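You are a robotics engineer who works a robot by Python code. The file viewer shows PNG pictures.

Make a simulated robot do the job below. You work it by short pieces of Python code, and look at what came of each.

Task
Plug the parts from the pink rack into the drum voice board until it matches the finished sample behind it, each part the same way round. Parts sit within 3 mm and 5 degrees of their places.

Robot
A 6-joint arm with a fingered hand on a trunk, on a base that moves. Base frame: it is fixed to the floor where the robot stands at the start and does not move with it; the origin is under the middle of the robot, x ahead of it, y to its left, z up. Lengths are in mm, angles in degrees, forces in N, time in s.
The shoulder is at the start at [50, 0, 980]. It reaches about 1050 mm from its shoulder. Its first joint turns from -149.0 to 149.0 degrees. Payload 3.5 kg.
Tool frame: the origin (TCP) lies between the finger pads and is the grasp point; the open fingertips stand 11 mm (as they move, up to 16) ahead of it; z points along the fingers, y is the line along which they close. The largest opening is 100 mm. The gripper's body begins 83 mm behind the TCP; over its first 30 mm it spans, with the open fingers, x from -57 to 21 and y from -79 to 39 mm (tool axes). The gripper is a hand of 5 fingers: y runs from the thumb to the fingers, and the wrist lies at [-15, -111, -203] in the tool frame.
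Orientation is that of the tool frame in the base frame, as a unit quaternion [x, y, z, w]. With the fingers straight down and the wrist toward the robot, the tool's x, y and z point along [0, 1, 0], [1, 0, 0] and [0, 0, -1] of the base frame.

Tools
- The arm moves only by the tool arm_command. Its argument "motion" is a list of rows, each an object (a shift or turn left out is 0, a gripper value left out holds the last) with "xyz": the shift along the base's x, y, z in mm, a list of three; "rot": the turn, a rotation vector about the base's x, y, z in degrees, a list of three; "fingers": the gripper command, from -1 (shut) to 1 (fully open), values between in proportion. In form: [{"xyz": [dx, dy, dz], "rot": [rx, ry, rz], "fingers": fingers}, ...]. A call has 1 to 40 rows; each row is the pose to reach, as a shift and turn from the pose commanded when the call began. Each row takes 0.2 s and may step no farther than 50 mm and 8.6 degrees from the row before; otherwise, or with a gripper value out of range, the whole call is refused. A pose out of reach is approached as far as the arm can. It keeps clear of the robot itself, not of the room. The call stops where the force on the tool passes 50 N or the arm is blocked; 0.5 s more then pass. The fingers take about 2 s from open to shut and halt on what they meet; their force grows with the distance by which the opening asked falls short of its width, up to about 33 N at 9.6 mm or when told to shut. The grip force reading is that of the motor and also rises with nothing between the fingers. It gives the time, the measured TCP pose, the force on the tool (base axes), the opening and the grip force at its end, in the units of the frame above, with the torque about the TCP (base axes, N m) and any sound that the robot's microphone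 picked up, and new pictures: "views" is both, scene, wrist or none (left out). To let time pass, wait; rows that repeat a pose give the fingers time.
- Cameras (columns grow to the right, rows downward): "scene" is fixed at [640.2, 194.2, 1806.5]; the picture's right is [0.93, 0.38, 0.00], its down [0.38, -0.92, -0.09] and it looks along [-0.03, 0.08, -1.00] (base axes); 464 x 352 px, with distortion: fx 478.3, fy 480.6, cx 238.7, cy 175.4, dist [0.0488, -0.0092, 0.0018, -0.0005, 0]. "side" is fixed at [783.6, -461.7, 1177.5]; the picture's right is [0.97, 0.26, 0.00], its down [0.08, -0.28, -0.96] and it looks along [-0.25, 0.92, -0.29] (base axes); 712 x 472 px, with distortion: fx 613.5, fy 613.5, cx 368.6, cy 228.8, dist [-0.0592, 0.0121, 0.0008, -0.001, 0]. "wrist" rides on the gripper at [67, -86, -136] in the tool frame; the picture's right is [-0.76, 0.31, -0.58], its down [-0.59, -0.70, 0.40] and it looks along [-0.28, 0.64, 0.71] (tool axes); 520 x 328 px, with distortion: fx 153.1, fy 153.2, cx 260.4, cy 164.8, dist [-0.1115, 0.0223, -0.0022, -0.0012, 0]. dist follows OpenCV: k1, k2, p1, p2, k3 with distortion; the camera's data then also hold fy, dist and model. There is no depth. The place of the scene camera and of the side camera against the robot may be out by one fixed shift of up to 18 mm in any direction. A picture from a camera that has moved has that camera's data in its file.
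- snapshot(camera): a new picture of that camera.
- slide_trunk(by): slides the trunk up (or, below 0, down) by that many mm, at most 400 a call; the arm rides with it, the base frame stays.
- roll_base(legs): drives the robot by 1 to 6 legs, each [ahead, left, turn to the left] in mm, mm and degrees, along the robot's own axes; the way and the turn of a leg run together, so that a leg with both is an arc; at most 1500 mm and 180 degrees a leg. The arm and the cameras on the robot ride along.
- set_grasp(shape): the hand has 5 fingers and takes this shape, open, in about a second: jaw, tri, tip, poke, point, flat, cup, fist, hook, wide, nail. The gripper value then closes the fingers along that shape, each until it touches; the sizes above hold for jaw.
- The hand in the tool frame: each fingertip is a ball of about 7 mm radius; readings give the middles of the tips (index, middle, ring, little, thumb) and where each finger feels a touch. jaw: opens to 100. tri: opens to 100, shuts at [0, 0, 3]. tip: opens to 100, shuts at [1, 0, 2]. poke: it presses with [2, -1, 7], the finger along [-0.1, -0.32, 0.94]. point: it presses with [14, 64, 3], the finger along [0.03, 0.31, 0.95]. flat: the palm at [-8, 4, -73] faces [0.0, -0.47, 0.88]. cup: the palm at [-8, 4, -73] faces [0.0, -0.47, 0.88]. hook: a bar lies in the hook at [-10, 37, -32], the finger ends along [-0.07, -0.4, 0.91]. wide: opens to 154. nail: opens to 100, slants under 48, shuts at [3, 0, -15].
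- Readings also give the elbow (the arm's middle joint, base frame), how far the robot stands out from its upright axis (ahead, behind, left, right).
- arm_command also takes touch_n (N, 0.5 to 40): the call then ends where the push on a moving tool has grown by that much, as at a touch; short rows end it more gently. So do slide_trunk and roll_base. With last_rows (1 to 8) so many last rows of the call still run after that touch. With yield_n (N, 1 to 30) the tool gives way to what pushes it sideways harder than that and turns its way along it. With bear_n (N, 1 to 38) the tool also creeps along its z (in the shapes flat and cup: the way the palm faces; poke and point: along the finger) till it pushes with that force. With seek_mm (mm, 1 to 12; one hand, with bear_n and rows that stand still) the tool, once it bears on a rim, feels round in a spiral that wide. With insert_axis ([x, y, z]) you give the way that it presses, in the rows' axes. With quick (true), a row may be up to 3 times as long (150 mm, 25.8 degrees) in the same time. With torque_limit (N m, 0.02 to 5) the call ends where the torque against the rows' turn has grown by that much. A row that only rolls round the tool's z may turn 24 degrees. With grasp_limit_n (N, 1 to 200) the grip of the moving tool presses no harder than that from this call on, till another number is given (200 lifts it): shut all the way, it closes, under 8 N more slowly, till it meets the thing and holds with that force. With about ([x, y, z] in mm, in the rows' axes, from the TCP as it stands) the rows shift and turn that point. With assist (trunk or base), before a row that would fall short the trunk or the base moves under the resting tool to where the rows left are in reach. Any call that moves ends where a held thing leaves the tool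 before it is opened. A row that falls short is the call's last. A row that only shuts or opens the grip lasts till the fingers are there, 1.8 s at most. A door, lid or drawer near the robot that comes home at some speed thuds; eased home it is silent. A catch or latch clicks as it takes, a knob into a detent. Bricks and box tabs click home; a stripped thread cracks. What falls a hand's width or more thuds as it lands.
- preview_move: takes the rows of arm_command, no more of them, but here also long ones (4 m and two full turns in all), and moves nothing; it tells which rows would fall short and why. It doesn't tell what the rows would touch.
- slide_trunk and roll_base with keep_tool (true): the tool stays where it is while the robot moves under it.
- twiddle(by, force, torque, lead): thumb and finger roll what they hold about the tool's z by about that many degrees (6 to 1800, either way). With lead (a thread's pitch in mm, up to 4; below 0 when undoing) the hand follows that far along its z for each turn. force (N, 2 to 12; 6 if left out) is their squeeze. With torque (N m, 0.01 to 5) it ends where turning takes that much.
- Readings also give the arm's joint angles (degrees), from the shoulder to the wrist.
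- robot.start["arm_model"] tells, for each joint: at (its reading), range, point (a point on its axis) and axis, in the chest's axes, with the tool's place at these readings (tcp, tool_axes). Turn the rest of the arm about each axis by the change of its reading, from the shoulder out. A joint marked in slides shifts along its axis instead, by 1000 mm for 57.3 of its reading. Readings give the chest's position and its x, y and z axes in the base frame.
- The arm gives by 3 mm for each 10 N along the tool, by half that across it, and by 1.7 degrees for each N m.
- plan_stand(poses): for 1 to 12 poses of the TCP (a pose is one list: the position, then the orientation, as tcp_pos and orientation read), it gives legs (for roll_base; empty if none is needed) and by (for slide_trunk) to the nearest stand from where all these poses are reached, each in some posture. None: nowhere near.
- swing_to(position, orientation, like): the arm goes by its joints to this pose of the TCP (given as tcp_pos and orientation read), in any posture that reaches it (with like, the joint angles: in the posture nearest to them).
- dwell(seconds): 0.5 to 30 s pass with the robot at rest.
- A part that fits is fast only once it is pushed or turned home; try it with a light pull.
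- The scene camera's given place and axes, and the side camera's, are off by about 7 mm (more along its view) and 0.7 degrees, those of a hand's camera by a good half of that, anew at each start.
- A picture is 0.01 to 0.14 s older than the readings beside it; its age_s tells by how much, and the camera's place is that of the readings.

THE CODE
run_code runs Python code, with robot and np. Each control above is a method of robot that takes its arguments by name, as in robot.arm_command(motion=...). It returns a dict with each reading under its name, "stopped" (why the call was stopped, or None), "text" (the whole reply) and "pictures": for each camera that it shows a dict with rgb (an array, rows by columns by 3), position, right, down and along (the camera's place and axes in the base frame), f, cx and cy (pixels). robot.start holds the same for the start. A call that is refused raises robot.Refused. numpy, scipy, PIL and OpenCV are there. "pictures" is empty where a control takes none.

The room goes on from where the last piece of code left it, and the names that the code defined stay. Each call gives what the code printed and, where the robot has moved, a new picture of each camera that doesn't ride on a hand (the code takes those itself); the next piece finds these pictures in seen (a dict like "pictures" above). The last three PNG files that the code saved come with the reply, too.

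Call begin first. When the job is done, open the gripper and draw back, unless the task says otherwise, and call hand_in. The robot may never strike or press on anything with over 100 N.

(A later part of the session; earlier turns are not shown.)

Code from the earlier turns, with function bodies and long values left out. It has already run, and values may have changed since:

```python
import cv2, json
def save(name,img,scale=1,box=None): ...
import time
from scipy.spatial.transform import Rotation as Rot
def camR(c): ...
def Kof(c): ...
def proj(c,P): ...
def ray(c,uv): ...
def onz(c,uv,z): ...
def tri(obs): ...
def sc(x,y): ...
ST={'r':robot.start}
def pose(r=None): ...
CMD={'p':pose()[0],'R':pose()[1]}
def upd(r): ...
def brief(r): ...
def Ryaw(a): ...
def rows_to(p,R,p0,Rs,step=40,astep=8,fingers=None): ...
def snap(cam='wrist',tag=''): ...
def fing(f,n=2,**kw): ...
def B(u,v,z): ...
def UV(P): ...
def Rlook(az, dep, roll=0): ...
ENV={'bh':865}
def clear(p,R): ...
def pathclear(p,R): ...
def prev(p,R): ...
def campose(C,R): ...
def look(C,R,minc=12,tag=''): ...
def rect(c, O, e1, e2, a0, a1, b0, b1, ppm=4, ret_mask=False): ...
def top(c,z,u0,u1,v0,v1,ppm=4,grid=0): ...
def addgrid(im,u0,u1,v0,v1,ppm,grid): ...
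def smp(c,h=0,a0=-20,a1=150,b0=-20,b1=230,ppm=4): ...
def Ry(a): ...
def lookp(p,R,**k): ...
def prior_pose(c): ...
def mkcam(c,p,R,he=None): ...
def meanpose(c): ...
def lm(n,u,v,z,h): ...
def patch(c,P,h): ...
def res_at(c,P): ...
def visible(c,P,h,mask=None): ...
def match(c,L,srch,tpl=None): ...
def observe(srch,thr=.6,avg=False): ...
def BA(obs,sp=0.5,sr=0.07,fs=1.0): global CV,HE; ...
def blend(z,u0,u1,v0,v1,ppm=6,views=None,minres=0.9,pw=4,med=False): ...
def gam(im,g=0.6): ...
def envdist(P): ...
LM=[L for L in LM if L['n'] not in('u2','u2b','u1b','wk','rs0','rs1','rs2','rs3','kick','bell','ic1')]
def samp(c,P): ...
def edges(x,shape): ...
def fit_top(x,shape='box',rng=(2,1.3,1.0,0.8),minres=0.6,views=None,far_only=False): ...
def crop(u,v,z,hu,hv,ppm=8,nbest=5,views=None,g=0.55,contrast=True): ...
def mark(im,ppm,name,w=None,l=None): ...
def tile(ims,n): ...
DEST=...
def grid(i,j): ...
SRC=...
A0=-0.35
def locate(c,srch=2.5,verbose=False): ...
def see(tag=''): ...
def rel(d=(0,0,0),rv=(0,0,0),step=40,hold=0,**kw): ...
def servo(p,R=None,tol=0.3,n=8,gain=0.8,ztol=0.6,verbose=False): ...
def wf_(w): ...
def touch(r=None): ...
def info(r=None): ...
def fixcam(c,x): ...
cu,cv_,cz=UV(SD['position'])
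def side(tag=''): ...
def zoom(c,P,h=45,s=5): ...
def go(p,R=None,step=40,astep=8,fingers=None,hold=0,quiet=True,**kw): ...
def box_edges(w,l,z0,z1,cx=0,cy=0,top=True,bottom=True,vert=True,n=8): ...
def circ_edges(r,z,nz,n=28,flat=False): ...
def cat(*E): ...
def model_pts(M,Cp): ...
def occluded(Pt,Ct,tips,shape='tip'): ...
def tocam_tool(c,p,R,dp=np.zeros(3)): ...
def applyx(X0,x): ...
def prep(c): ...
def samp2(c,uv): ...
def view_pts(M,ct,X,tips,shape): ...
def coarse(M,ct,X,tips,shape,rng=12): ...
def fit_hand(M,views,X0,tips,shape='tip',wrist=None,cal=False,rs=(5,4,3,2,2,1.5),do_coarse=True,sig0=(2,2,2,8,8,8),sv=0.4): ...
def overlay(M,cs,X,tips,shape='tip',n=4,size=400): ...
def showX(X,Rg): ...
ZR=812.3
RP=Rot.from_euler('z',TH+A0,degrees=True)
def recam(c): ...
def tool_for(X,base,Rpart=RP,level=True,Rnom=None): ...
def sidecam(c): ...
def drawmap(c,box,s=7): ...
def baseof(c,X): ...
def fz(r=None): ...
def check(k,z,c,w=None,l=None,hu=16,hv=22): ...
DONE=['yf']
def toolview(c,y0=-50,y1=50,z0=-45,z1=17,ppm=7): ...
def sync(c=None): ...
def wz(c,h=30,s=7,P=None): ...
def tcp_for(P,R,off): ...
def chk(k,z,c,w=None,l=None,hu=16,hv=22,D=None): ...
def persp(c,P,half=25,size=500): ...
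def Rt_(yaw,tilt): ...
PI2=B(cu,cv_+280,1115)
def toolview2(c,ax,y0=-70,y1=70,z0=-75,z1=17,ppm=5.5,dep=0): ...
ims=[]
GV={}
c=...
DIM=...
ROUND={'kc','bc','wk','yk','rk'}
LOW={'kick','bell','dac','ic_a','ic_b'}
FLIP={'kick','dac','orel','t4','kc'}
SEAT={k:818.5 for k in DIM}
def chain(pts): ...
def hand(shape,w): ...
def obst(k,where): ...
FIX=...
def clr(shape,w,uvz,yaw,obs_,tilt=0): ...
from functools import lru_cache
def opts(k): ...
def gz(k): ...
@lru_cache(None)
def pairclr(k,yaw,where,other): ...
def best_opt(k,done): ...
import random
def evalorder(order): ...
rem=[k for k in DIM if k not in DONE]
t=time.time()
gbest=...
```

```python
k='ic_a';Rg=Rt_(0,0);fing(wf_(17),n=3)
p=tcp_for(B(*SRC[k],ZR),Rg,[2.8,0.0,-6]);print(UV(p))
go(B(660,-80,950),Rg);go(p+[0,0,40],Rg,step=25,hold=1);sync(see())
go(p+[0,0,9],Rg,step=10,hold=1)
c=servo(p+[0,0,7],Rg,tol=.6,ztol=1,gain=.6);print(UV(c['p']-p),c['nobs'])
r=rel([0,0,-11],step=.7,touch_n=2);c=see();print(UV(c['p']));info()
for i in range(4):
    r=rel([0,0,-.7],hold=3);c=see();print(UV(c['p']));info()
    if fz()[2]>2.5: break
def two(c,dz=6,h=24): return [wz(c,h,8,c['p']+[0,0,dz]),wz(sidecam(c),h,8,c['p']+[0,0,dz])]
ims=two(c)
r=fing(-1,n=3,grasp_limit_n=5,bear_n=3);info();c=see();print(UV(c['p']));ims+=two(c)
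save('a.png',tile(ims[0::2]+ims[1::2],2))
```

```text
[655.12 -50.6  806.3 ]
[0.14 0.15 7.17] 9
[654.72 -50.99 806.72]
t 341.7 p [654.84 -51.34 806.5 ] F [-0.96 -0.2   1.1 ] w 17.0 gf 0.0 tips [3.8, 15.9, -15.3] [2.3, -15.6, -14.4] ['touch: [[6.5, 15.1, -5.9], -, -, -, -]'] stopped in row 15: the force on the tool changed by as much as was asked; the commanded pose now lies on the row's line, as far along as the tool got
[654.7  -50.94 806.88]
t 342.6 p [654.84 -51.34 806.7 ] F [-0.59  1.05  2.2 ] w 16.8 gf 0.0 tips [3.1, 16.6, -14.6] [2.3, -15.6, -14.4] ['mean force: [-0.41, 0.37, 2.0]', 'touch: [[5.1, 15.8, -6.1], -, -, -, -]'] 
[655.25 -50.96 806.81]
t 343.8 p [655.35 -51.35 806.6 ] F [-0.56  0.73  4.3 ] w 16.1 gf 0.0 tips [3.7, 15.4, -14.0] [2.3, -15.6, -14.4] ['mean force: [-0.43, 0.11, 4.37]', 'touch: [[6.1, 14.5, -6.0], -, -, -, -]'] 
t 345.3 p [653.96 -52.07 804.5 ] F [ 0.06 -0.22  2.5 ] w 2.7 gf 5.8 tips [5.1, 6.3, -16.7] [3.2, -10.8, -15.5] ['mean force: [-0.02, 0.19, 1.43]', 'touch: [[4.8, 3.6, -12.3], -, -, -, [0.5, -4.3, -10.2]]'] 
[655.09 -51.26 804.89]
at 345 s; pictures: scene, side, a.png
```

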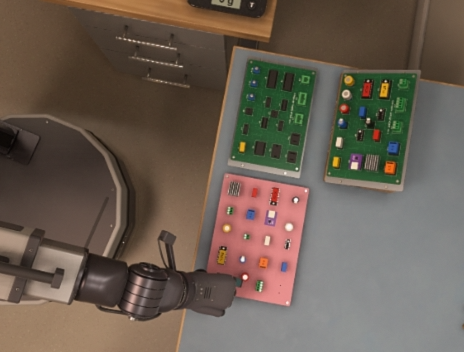

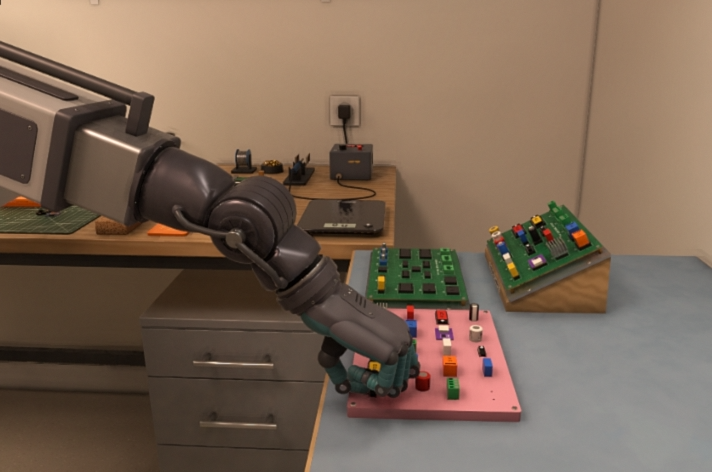

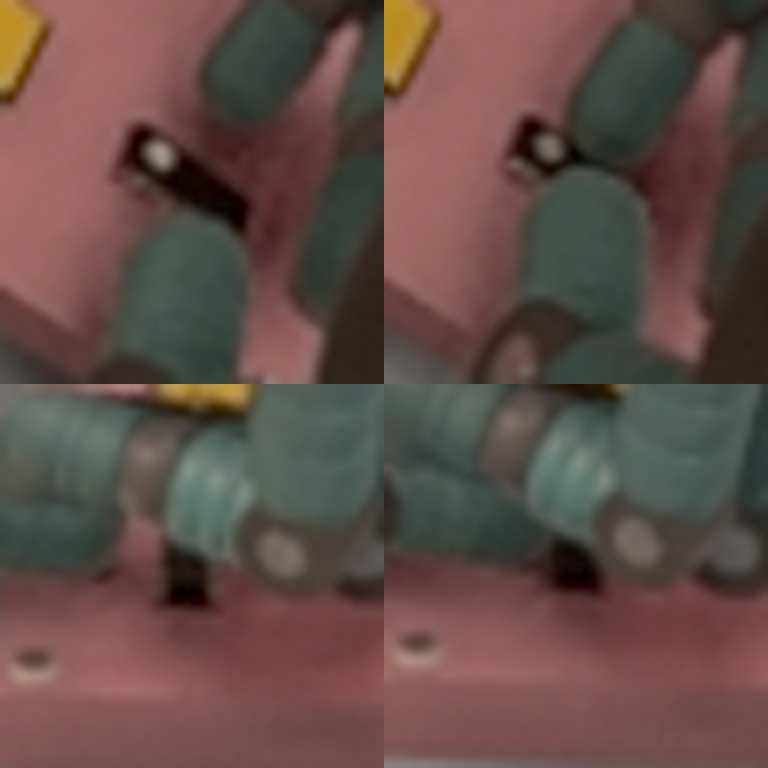

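```python
sync(c);ims=[]
for i in range(3):
    r=rel([0,0,1.5],hold=3);c=see();print(UV(c['p']));info();ims+=two(c)
    if r['stopped']: break
save('a.png',tile(ims[0::2]+ims[1::2],len(ims)//2))
```

```text
[654.84 -50.39 806.13]
t 346.3 p [653.54 -50.24 805.8 ] F [-0.38 -0.33  1.5 ] w 0.5 gf 4.3 tips [5.3, 7.9, -16.2] [2.2, -8.6, -14.8] ['mean force: [-0.51, -0.36, 0.82]', 'touch: [[0.9, 3.7, -9.9], -, -, -, [0.0, -3.4, -9.2]]'] 
[654.57 -50.54 807.2 ]
t 347.2 p [651.97 -51.85 806.4 ] F [-0.33 -1.05  0.3 ] w 0.6 gf 5.0 tips [5.3, 7.9, -16.2] [2.2, -8.6, -14.8] ['mean force: [-0.05, 0.08, -0.53]', 'touch: [[0.2, 3.9, -9.9], -, -, -, [-0.6, -4.2, -9.0]]'] 
[654.89 -50.71 808.7 ]
t 348.1 p [655.49 -51.18 808.4 ] F [0.39 0.84 0.9 ] w 0.0 gf 5.5 tips [5.0, 5.7, -16.7] [2.2, -8.6, -14.8] ['mean force: [-0.39, 0.39, -0.06]', 'touch: [[-0.6, 4.2, -9.2], -, -, -, [0.4, -3.7, -8.1]]']
at 348 s; pictures: scene, side, a.png
```

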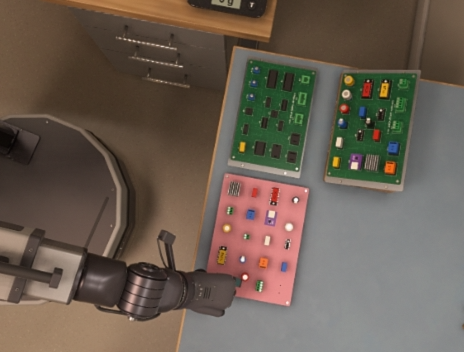

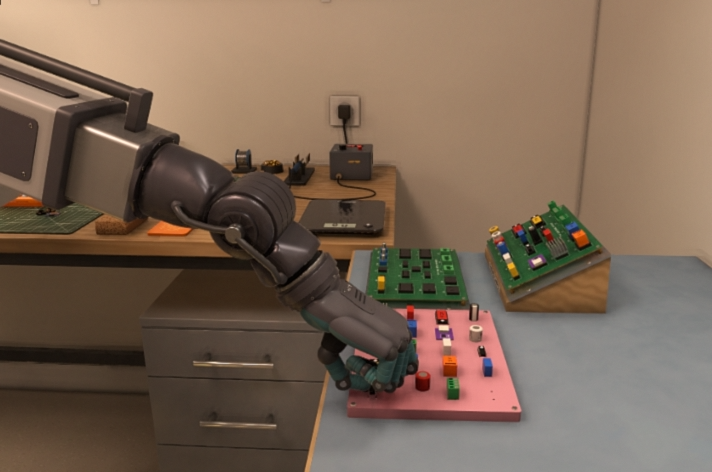

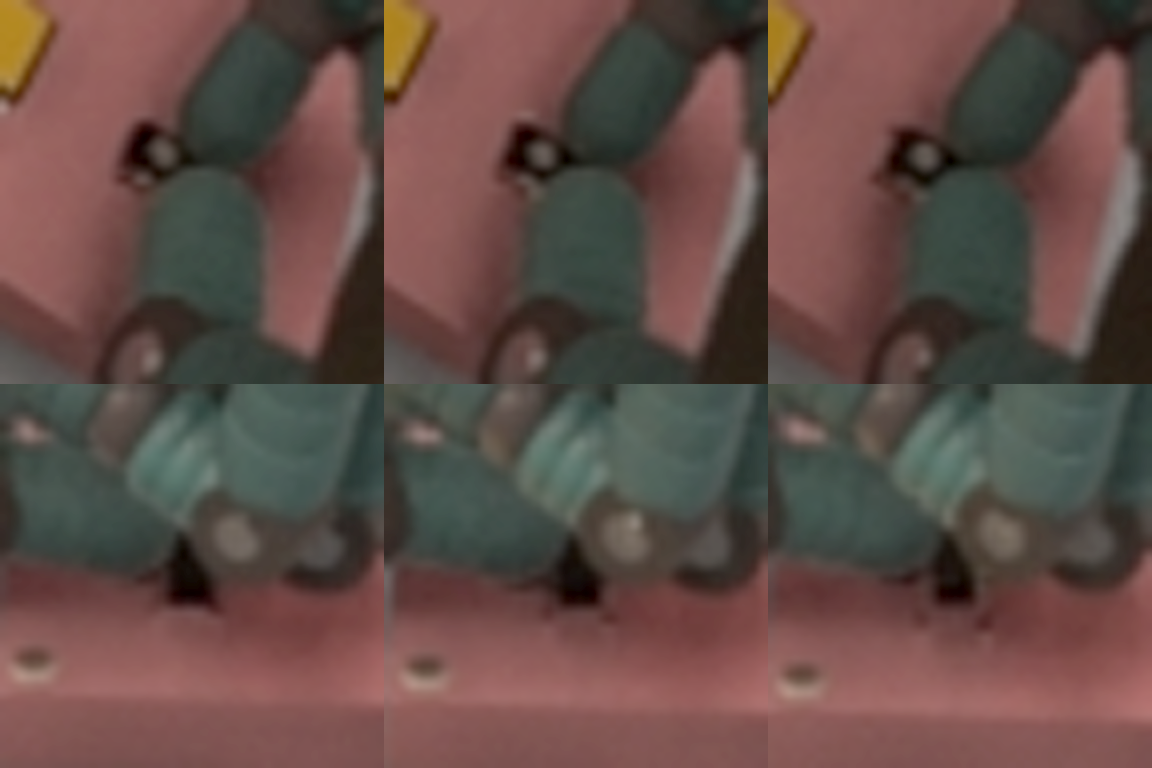

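```python
ims=[]
r=rel([0,0,3],step=1.5,hold=2);c=see();print(UV(c['p']));info();ims+=two(c)
r=upd(robot.dwell(seconds=5));c=see();info();ims+=two(c)
r=upd(robot.dwell(seconds=10));c=see();info();ims+=two(c)
save('a.png',tile(ims[0::2]+ims[1::2],len(ims)//2))
```

```text
[654.49 -51.08 811.45]
t 349.0 p [655.06 -52.21 811.2 ] F [ 0.24 -0.77 -0.4 ] w 0.0 gf 5.0 tips [3.4, 6.9, -15.6] [2.2, -8.6, -14.8] ['mean force: [-0.11, 0.6, 0.07]', 'touch: [[-0.5, 4.9, -9.0], -, -, -, [-2.2, -4.5, -7.8]]'] 
t 354.0 p [654.96 -52.19 811.1 ] F [-0.33 -1.05  1.3 ] w 0.0 gf 5.0 tips [3.4, 6.9, -15.6] [2.2, -8.6, -14.8] ['mean force: [0.08, -0.03, -0.04]', 'touch: [[-0.1, 4.4, -8.3], -, -, -, [-2.3, -4.5, -8.3]]'] 
t 364.0 p [654.96 -52.19 811.1 ] F [ 0.02  0.1  -1.3 ] w 0.6 gf 5.1 tips [3.4, 6.9, -15.6] [2.2, -9.3, -15.8] ['mean force: [-0.17, -0.08, -0.05]', 'touch: [[-0.4, 5.3, -9.3], -, -, -, [-1.7, -3.2, -8.2]]']
at 364 s; pictures: scene, side, a.png
```

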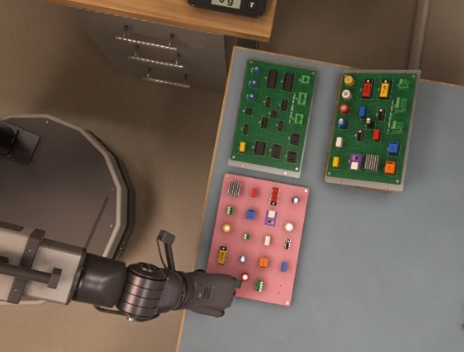

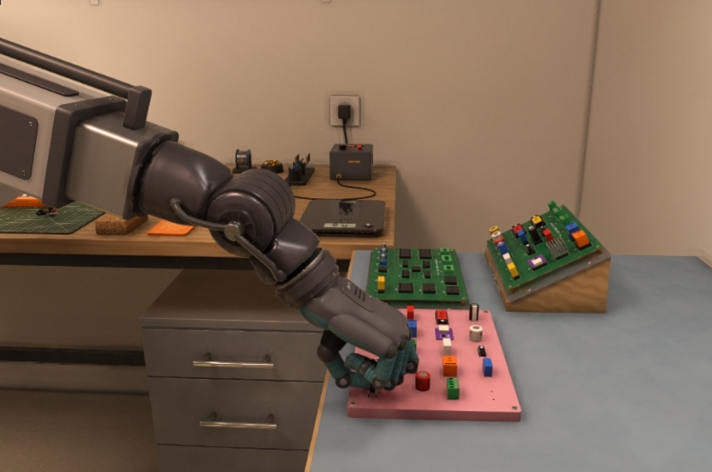

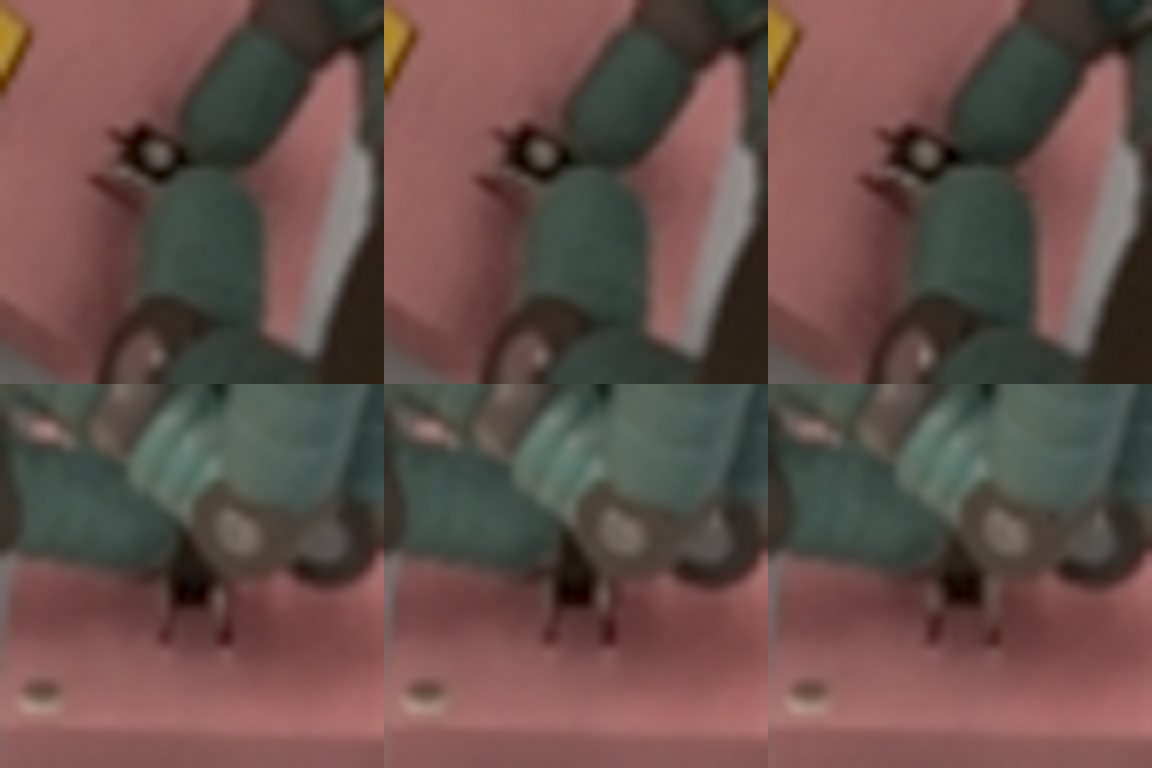

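```python
def dip(w,l,h=4.4,pw=7.62):
    E=cat(box_edges(w,l,0.8,h),tuple(a+b for a,b in zip(circ_edges(1.8,h,1,12,True),(np.array([0,l/2-3.6,0]),0,0,0))))
    return {'E':E,'h':h,'pins':[(a*pw/2,b*(l/2-1),-3.8) for a in(-1,1) for b in(-1,1)],'view':max(17,l/2+6)}
IC=dip(6.4,19.4)
cg=c
X=(c['R'].inv().apply(B(*SRC[k],ZR)-B(654.75,-50.75,805.9)),c['R'].inv()*RP);showX(X,Rg)
def show_place(M,X,c,shape,size=450,name='b.png',extra=[]):
    s_=sidecam(c);save(name,np.hstack([overlay(M,[tocam_tool(a,a['p'],a['R']) for a in extra+[c,s_]],X,None,shape,n=2+len(extra),size=size)]))
p,Rt=tool_for(X,B(*DEST[k],825));print(UV(p))
rel([0,0,28],step=4)
go(np.r_[p[:2],CMD['p'][2]],Rt,step=12,hold=2);c=see();sync(c);info()
go(p,Rt,step=4,hold=1)
c=servo(p,Rt,tol=.5,ztol=1,gain=.6);print(baseof(c,X),DEST[k]);info()
show_place(IC,X,c,'nail',extra=[cg])
```

```text
base in tool [ 2.94  0.4  -6.4 ] tilt (u,v,z as held upright) [ 0.08  0.21 -0.04]
[693.71 274.65 818.6 ]
t 372.0 p [693.11 273.3  840.  ] F [0.13 0.59 0.1 ] w 0.0 gf 5.1 tips [4.9, 7.0, -16.1] [1.7, -9.3, -14.9] ['mean force: [0.11, -0.07, 0.21]', 'touch: [[0.3, 4.7, -8.6], -, -, -, [-0.7, -3.8, -7.9]]'] 
[693.41 277.15 825.15] (694.1, 277.6)
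t 378.7 p [691.2  273.92 818.8 ] F [0.5 0.4 0.5] w 0.0 gf 5.4 tips [5.7, 7.3, -16.6] [3.0, -9.0, -15.2] ['mean force: [0.18, 0.1, 0.22]', 'touch: [[-0.5, 4.6, -9.4], -, -, -, [-1.0, -4.2, -8.9]]']
at 379 s; pictures: scene, side, b.png
```

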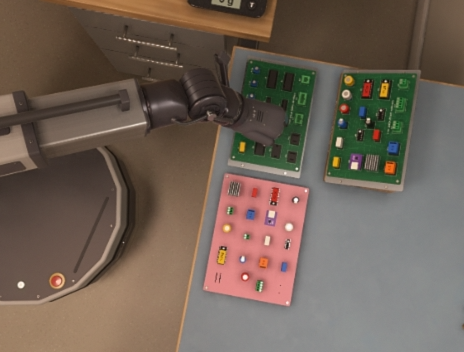

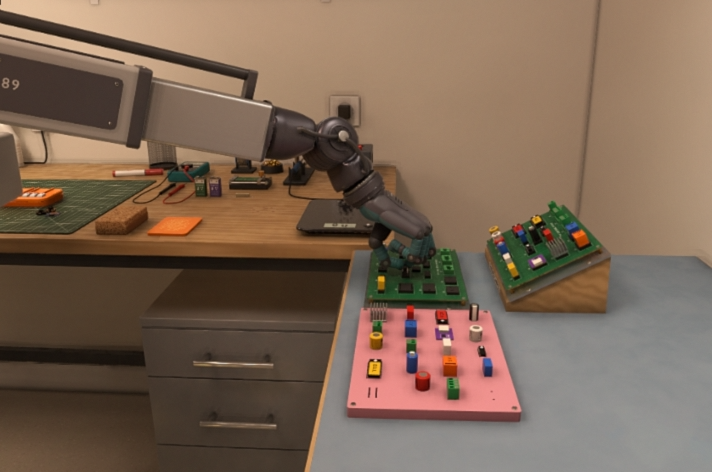

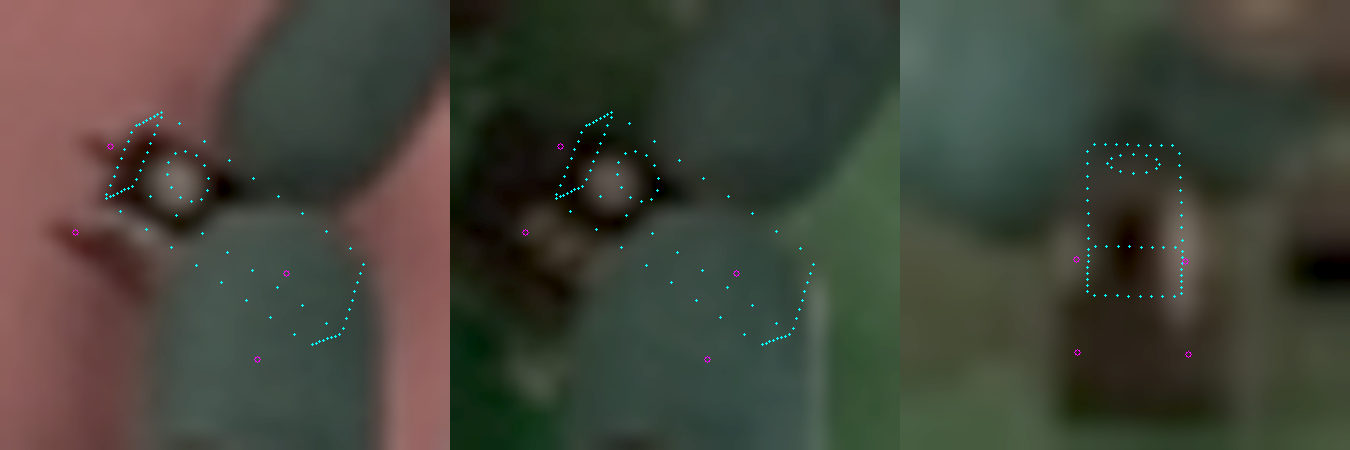

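```python
X=(X[0]+[0,0,1.7],X[1])
def hop(d,up=3,rv=(0,0,0)):
    d=np.array(d,float);rv=list(map(float,rv))
    rows=[{'xyz':(d+[0,0,z]).tolist(),'rot':rv} for z in (up,up,up*.5,0,0,0)]
    r=upd(robot.arm_command(motion=rows));CMD['p']=CMD['p']+d;CMD['R']=Rot.from_rotvec(rv,degrees=True)*CMD['R']
    if r['stopped']: print('STOPPED',r['stopped']);sync()
    return r
p,Rt=tool_for(X,B(*DEST[k],823.8))
for i in range(7):
    c=see();e=p-c['p'];print(UV(e));hop(e*.7)
c=see();print(UV(p-c['p']))
```

```text
[0.7  0.43 0.35]
[-0.27  0.14 -0.27]
[-0.86  0.81  0.71]
[ 0.39 -0.01  0.1 ]
[-0.59 -0.33 -0.01]
[ 0.64 -0.21  0.19]
[ 0.25 -0.35 -0.54]
[-0.57 -0.57  0.52]
at 388 s; pictures: scene, side
```

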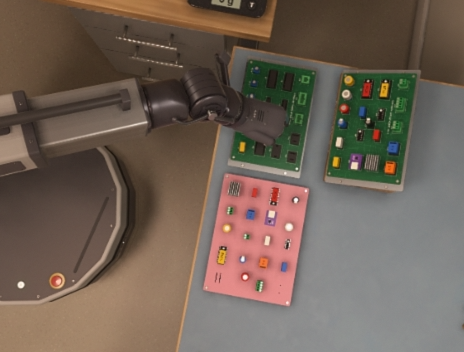

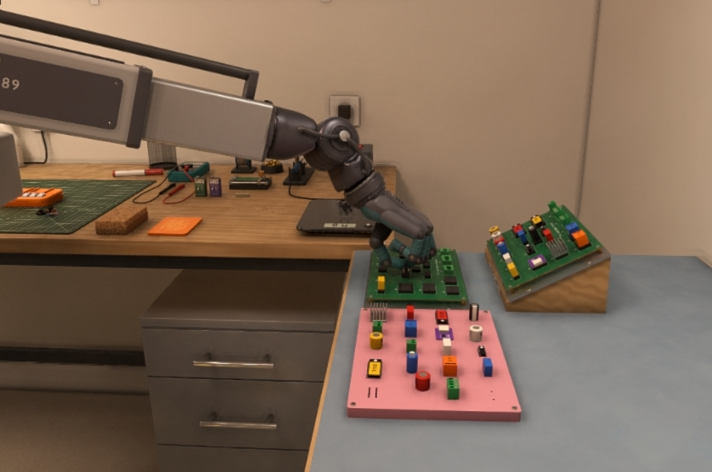

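```python
def heard(r=None): return (r or ST['r']).get('heard') or ''
def lower(k,X,fmax=2.5,n=12,dz=.7,off=(0,0),gain=.4,zmin=None,verbose=True):
    c=see();zmin=SEAT[k]-3 if zmin is None else zmin
    for i in range(n):
        b=baseof(c,X);e=np.array(DEST[k])+off-b[:2]
        r=rel(B(*(e*gain),-dz),hold=3);c=see();b=baseof(c,X);F=fz()
        if verbose: print('  ',b-[*DEST[k],SEAT[k]],'F',F,'w',r['gripper_width'])
        if 'snap' in str(heard()) or 'click' in str(heard()): return c,'snap'
        if r['stopped']: return c,'stopped'
        if F[2]>fmax: return c,'force'
        if b[2]<zmin: return c,'deep'
    return c,'n'
c,why=lower(k,X);print(why);info()
show_place(IC,X,c,'nail')
```

```text
[ 0.45 -0.45  4.51] F [ 0.15  0.05 -0.05] w 0.0
   [ 0.23 -0.39  3.41] F [ 0.66 -0.03  0.11] w 0.0
   [-0.06  0.47  3.07] F [0.24 0.08 0.58] w 0.0
   [-0.14 -0.31  2.1 ] F [0.95 0.53 0.79] w 0.0
   [-0.21 -0.35  1.86] F [1.01 0.37 2.51] w 0.0
force
t 392.7 p [693.12 273.81 814.9 ] F [1.19 0.77 2.2 ] w 0.0 gf 4.7 tips [5.1, 7.5, -15.8] [2.3, -8.6, -15.5] ['mean force: [0.91, 0.58, 2.51]', 'touch: [[0.6, 4.3, -9.5], -, -, -, [-1.9, -3.3, -8.6]]']
at 393 s; pictures: scene, side, b.png
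```

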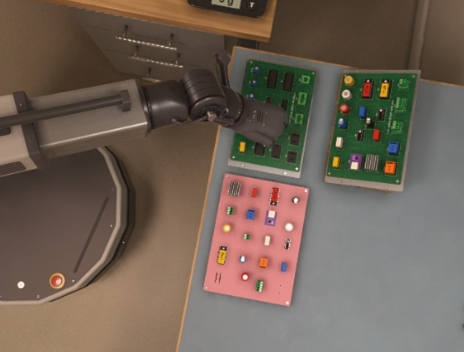

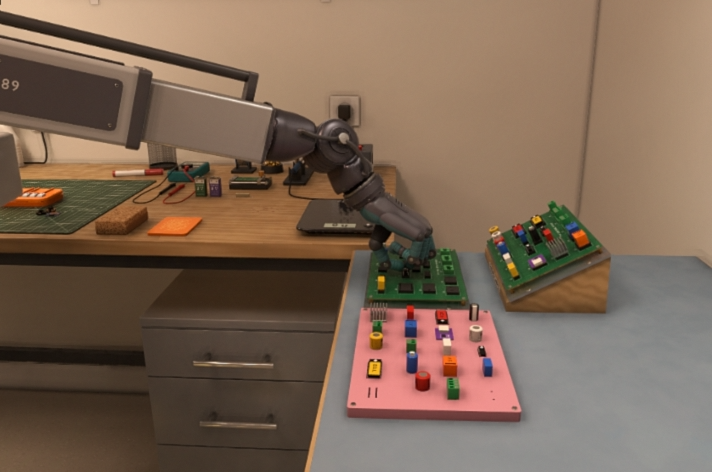

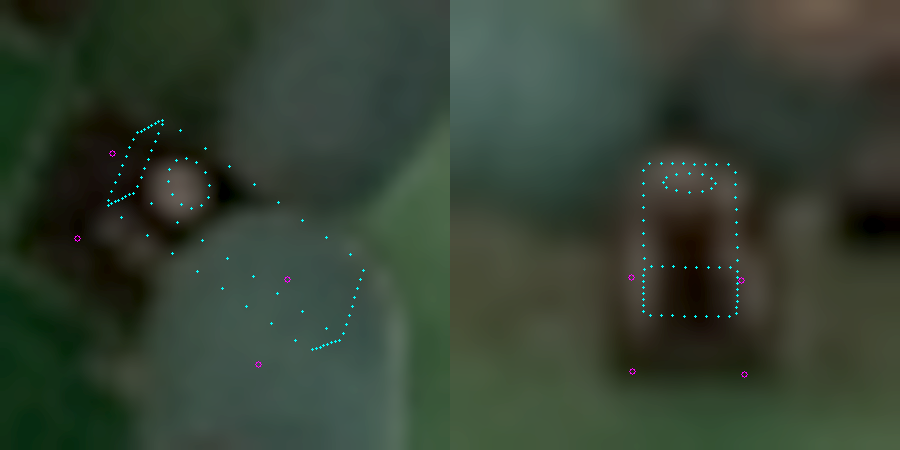

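```python
def wig(k,X,seq,verbose=True):
    last=np.zeros(3)
    for d in seq:
        d=np.r_[d,0][:3].astype(float);r=rel(B(*(d-last)),hold=3);last=d;c=see();b=baseof(c,X)
        if verbose: print(d,b-[*DEST[k],SEAT[k]],'F',fz(),r['gripper_width'])
        if heard(): return c,'snap'
    return c,''
c,why=wig(k,X,[(.5,0),(1,0),(1.5,0),(.7,0),(0,0),(-.5,0),(-1,0),(-1.5,0),(-.7,0),(0,0)]);info()
show_place(IC,X,c,'nail')
```

```text
[0.5 0.  0. ] [ 0.26 -0.18  1.68] F [-0.58  0.29  2.81] 0.0
[1. 0. 0.] [ 0.64 -0.05  1.81] F [-0.86 -0.12  1.22] 0.0
[1.5 0.  0. ] [ 0.65 -0.03  1.85] F [-0.99 -0.06  0.84] 0.0
[0.7 0.  0. ] [ 0.61 -0.19  1.7 ] F [-1.16 -0.56  0.9 ] 0.0
[0. 0. 0.] [-0.08 -0.29  1.91] F [ 0.1  -0.3   0.73] 0.0
[-0.5  0.   0. ] [-0.33 -0.27  1.86] F [0.68 0.03 3.04] 0.0
[-1.  0.  0.] [-0.6  -0.07  1.65] F [2.64 0.7  3.06] 0.2
[-1.5  0.   0. ] [-0.67 -0.33  1.64] F [2.83 0.22 2.73] 0.5
[-0.7  0.   0. ] [-0.62 -0.35  1.68] F [ 1.68 -0.13  1.11] 0.5
[0. 0. 0.] [-0.12 -0.21  1.74] F [0.03 0.05 0.99] 0.1
t 401.9 p [692.93 274.36 815.2 ] F [-0.95  0.82  0.7 ] w 0.1 gf 4.7 tips [5.2, 6.4, -16.1] [2.8, -8.1, -15.3] ['mean force: [0.02, 0.06, 0.99]', 'touch: [[1.0, 5.6, -9.9], -, -, -, [-1.3, -3.0, -8.2]]']
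at 402 s; pictures: scene, side, b.png
```

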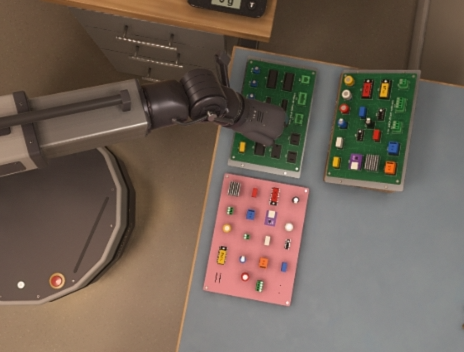

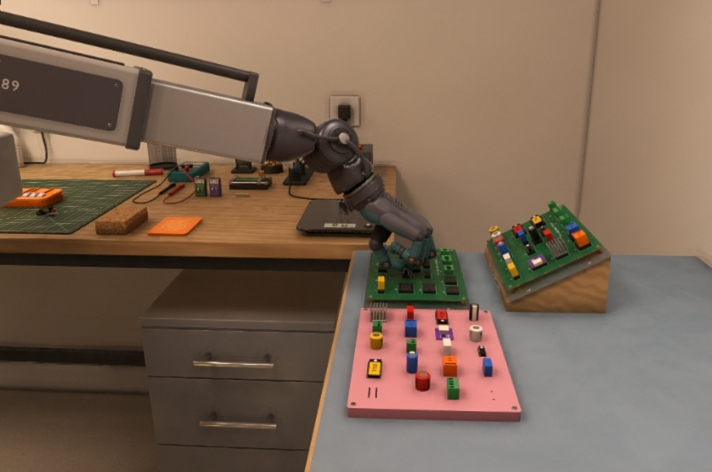

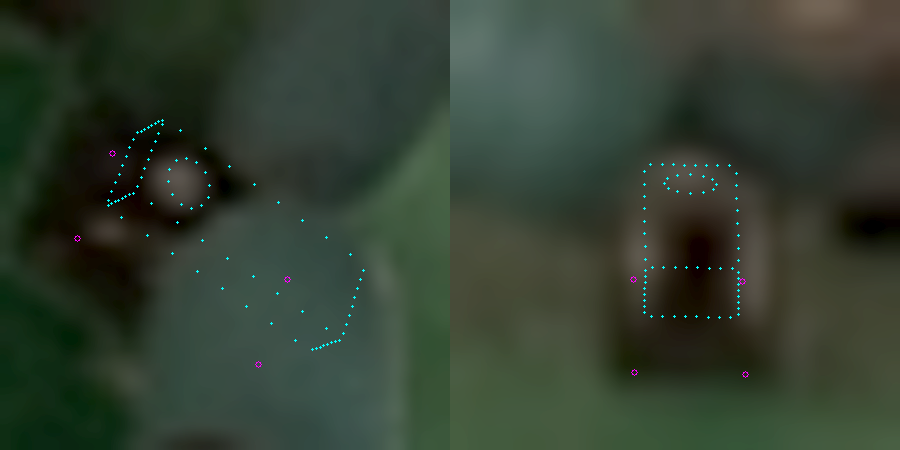

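```python
c_rel=c;X_rel=X
r=fing(wf_(14),n=3);info();c=see();im1=wz(c,24,8,c['p']+[0,0,6])
rel([0,0,10],step=2);rel([0,0,40],step=8)
def closelook(u,v,az=-80,h=90,back=45,dep=36):
    a=np.radians(az);C=B(u-back*np.cos(a),v-back*np.sin(a),818+h);R=Rlook(az,dep);p=campose(C,R)
    mid=p+[0,0,45]
    for q in (mid,p):
        pc=pathclear(q,R);assert pc[0]>6,pc
        t=prev(q,R);assert t.startswith('every'),t
        go(q,R,step=30,astep=7,hold=2 if q is p else 0)
    return see()
fing(wf_(10),n=2)
go(B(690,240,930),Ry(A0))
ENV['bh']=834
c1=closelook(*DEST[k],az=-80,h=92);s1=sidecam(c1)
c2=closelook(*DEST[k],az=0,h=85,back=110,dep=24)
save('a.png',tile([persp(c1,B(*DEST[k],821),20,400),persp(c2,B(*DEST[k],821),20,400),cv2.resize(im1,(400,400))],3))
save('b.png',np.hstack([chk(k,z,c1,6.4,19.4,D=DEST) for z in(818.5,822.9,826.7)]+[chk(k,z,c2,6.4,19.4,D=DEST) for z in(818.5,822.9,826.7)]))
```

```text
t 403.8 p [693.05 274.44 815.  ] F [ 0.22 -0.87  0.4 ] w 14.3 gf 0.0 tips [2.9, 14.6, -13.7] [3.4, -14.7, -14.6] ['mean force: [-0.08, 0.18, 0.23]']
at 415 s; pictures: scene, side, a.png, b.png
```

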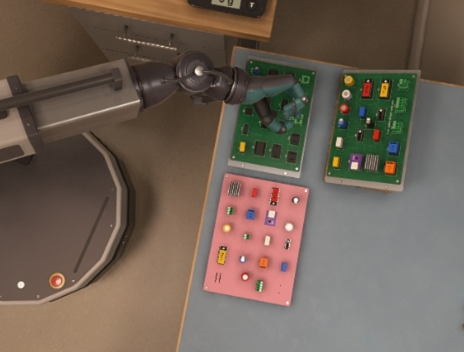

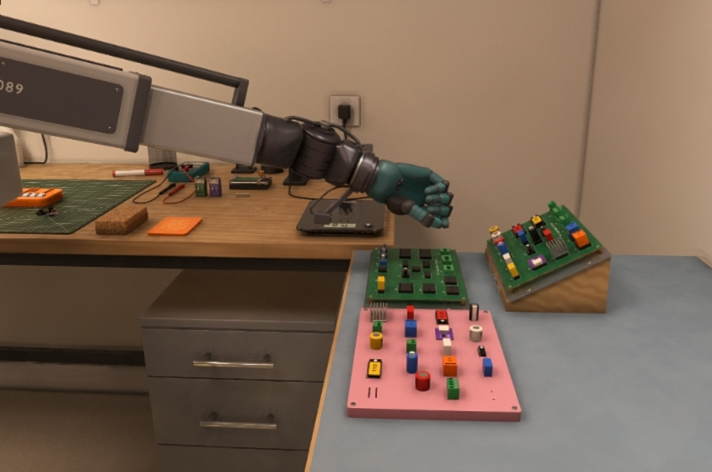

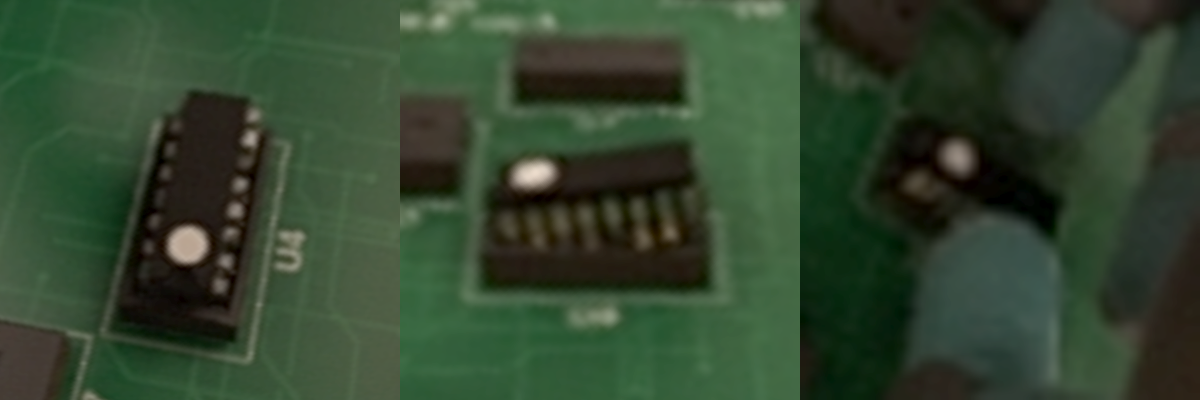

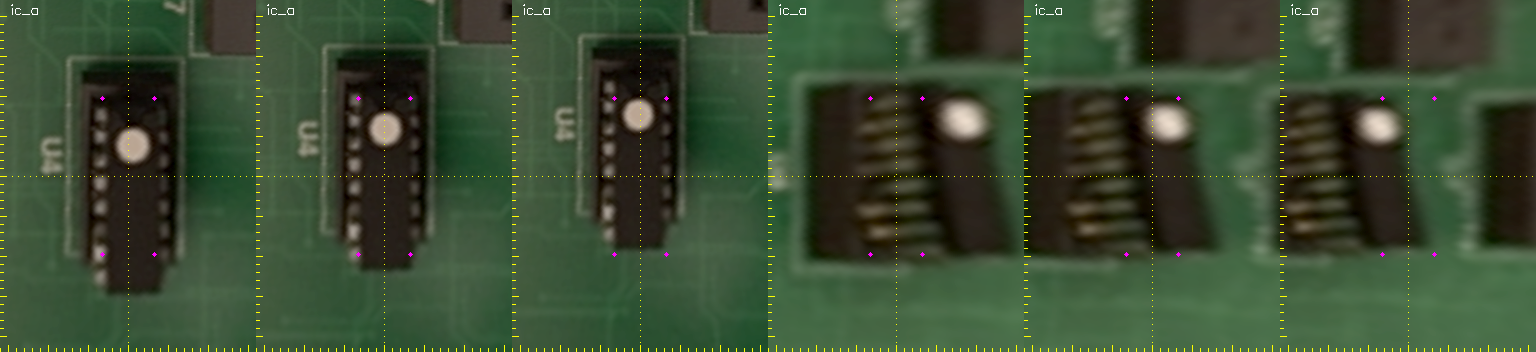

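```python
go(B(690,240,950),Ry(A0),step=30)
r=upd(robot.set_grasp(shape='point'));print(r['fingertips']);sync()
tipc=np.array(r['fingertips'][0]);Rg=Ry(A0)
def tip_at(c): return UV(c['p']+c['R'].apply(np.array(ST['r']['fingertips'][0])))
p=B(DEST[k][0],DEST[k][1]-3,826+6.7+6)-Rg.apply(tipc);print(UV(p))
go(p+[0,0,25],Rg,step=25,hold=1);sync(see());go(p,Rg,step=8,hold=1)
c=servo(p,Rg,tol=.6,ztol=1,gain=.6);print(tip_at(c));info()
Pk=B(*DEST[k],826)
save('a.png',np.hstack([wz(c,30,8,Pk),wz(sidecam(c),30,8,Pk)]))
```

```text
[[13.1, 65.0, -4.8], [-10.3, -18.0, -37.5], [-23.7, -20.5, -45.1], [-37.1, -17.5, -47.7], [17.4, 33.2, -24.8]]
[629.02 261.9  833.9 ]
[692.11 273.62 836.96]
t 423.6 p [629.5  262.09 833.6 ] F [ 0.31  0.03 -0.5 ] w 0.0 gf 0.1 tips [12.7, 62.6, -2.9] [18.3, 30.4, -23.9] ['mean force: [-0.17, 0.16, 0.07]']
at 424 s; pictures: scene, side, a.png
```

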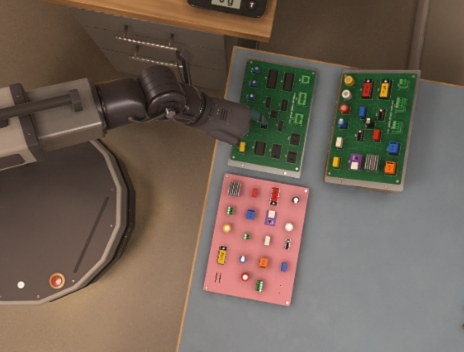

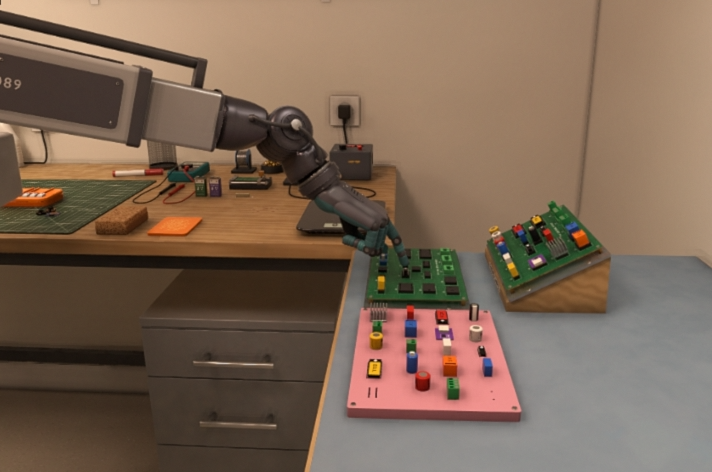

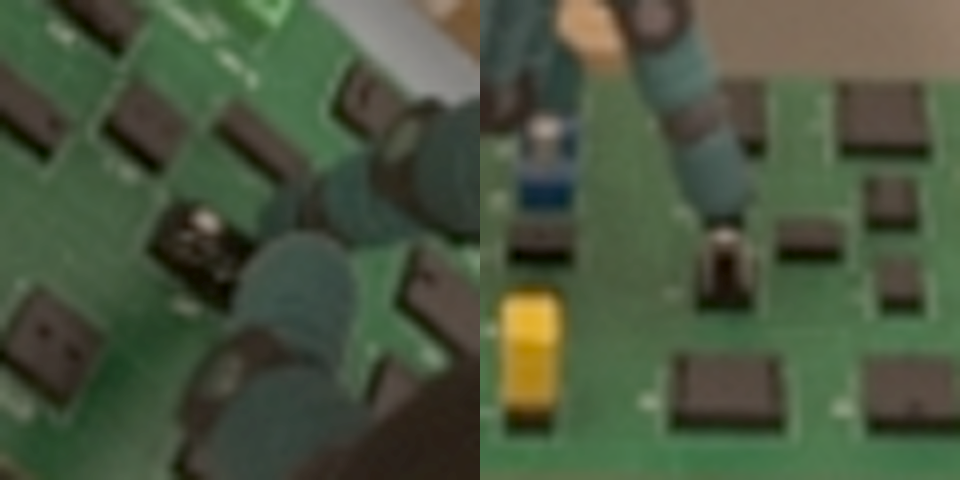

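```python
rel(B(1.3,0,0),hold=1)
r=rel([0,0,-8],step=.6,touch_n=1.2);c=see();print(tip_at(c));info()
ims=[wz(c,24,8,Pk),wz(sidecam(c),24,8,Pk)]
for d in [(0,0,-.6),(0,.7,-.3),(0,.7,-.3),(0,.7,-.5),(0,0,-.7),(0,0,-.7),(0,0,-.7),(0,0,-.7)]:
    r=rel(B(*d),hold=3);c=see();print(tip_at(c),fz(),r.get('touch'))
    if heard() or fz()[2]>6: break
ims+=[wz(c,24,8,Pk),wz(sidecam(c),24,8,Pk)]
save('a.png',tile(ims,4))
```

```text
[692.22 274.67 830.89]
t 427.7 p [627.56 260.67 826.2 ] F [ 0.07 -0.63  0.  ] w 93.1 gf 0.1 tips [13.9, 62.6, -3.9] [18.3, 30.4, -23.9] [] stopped in row 14: the force on the tool changed by as much as was asked; the commanded pose now lies on the row's line, as far along as the tool got
[692.8  274.81 830.8 ] [-0.01  0.28  0.11] None
[692.18 275.73 830.57] [-0.15  0.17 -0.04] None
[692.58 275.88 830.6 ] [ 0.1  -0.03 -0.11] None
[693.1  277.   829.46] [-0.32  0.4   0.38] [[13.9, 61.8, 2.1], None, None, None, None]
[693.28 276.75 829.07] [-0.08 -0.43  1.59] [[14.4, 63.0, 2.0], None, None, None, None]
   >> heard: snap
[693.24 277.   828.51] [-0.41 -0.12  2.43] [[13.7, 63.5, 1.3], None, None, None, None]
at 433 s; pictures: scene, side, a.png
```

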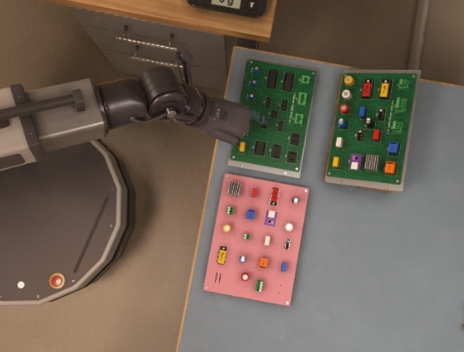

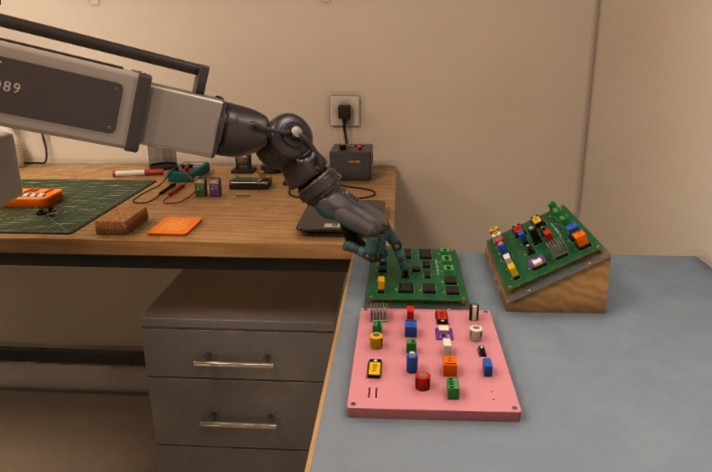

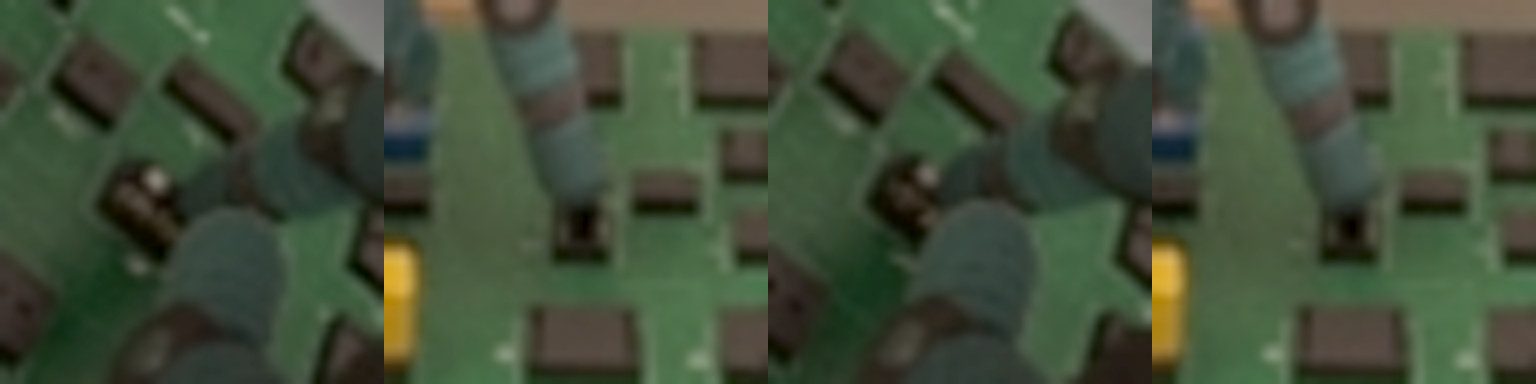

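```python
r=rel([0,0,-.8],hold=3);print(fz());r=rel([0,0,10],step=2);r=rel([0,0,40],step=10)
DONE.append('ic_a')
def lm_off(k):
    for L in LM:
        u,v,z=UV(L['P'])
        for D,m in((SRC,2),(DEST,3)):
            if abs(u-D[k][0])<DIM[k][0]/2+m and abs(v-D[k][1])<DIM[k][1]/2+m: L['on']=False
lm_off('ic_a')
_opts=opts
def opts(k):
    if k=='kick': return [(0,90),(0,0)]
    if k=='dac': return [(-90,90),(90,-90)]
    return _opts(k)
@lru_cache(None)
def pairclr(k,yaw,where,other):
    shape='nail' if (k in LOW and not(k=='kick' and where=='board')) else 'tip';w=DIM[k][0] if(yaw==0 or k in ROUND) else DIM[k][1]
    u,v=(SRC if where=='rack' else DEST)[k];z=(ZR if where=='rack' else SEAT[k])+(gz(k) if shape=='nail' or k!='kick' else 10)
    o=[obst(other,where)] if other else ([f for f in FIX if np.hypot(f[0]-u,f[1]-v)>3] if where=='board' else [])
    return clr(shape,w+(9 if where=='rack' else 7),np.array([u,v,z]),yaw,o)
def best_opt(k,done):
    res=[]
    for a,b in opts(k):
        c1=min([pairclr(k,a,'rack',o) for o in DIM if o!=k and o not in done]+[(99,'')]);c2=min([pairclr(k,b,'board',o) for o in list(done)+[None]])
        res.append((min(min(c1[0],c2[0]),4.5)-0.6*(a!=0 or b!=0)-.5*(b==-90),a,b,c1,c2))
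    return max(res)
def evalorder(order):
    done=set(DONE);sc_=[]
    for k in order: sc_.append(best_opt(k,done));done.add(k)
    return sum(-(max(0,4.5-s[0]))**2 for s in sc_),sc_
rem=[k for k in DIM if k not in DONE];gbest=None
for trial in range(8):
    o=rem[:];random.shuffle(o);s0,_=evalorder(o);T=5
    for it in range(4000):
        o2=o[:];k=o2.pop(random.randrange(len(o2)));o2.insert(random.randrange(len(o2)+1),k);s1,_=evalorder(o2)
        if s1>s0 or random.random()<np.exp((s1-s0)/T): o,s0=o2,s1
        T*=.9985
    print(round(s0,2),end=' ')
    if gbest is None or s0>gbest[0]: gbest=(s0,o)
print()
for k,s_ in zip(gbest[1],evalorder(gbest[1])[1]): print(k,s_[1:])
```

```text
[ 0.63 -0.11  2.69]
-4.22 -4.22 -4.22 -3.33 -4.22 -3.37 -3.37 -4.22 
yk (0, 0, (10.8, 't2'), (20.2, 'pot'))
bell (90, 90, (4.9, 'bc'), (16.2, 'J'))
bc (0, 0, (10.3, 'orel'), (14.1, 'ic_a'))
t2 (90, 90, (11.4, 'brel'), (7.0, 'J'))
wf (0, 0, (15.8, 'ic_b'), (13.3, 'ic_a'))
ic_b (0, 0, (9.8, 'bf'), (4.7, 'J'))
orel (-90, 90, (6.4, 't4'), (43.3, 'J'))
t4 (-90, 90, (17.3, 'rk'), (6.5, 'J'))
t3 (0, 0, (9.9, 'brel'), (12.4, 'ic_b'))
brel (0, 0, (6.1, 'dac'), (22.7, 'orel'))
rf (90, 90, (23.6, 'hs'), (9.1, 'ic_b'))
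kc (-90, 90, (21.9, 'wk'), (4.9, 'rf'))
kick (0, 90, (13.7, 'wk'), (19.4, 'kc'))
bf (0, 0, (39.7, 'rk'), (4.2, 'shaft'))
dac (-90, 90, (25.5, 'wk'), (7.0, 'ic_a'))
wk (0, 0, (78.6, 'hs'), (6.1, 'kick'))
hs (90, 90, (99, ''), (13.9, 'rf'))
rk (0, 0, (99, ''), (5.9, 'bf'))
at 437 s; pictures: scene, side
```

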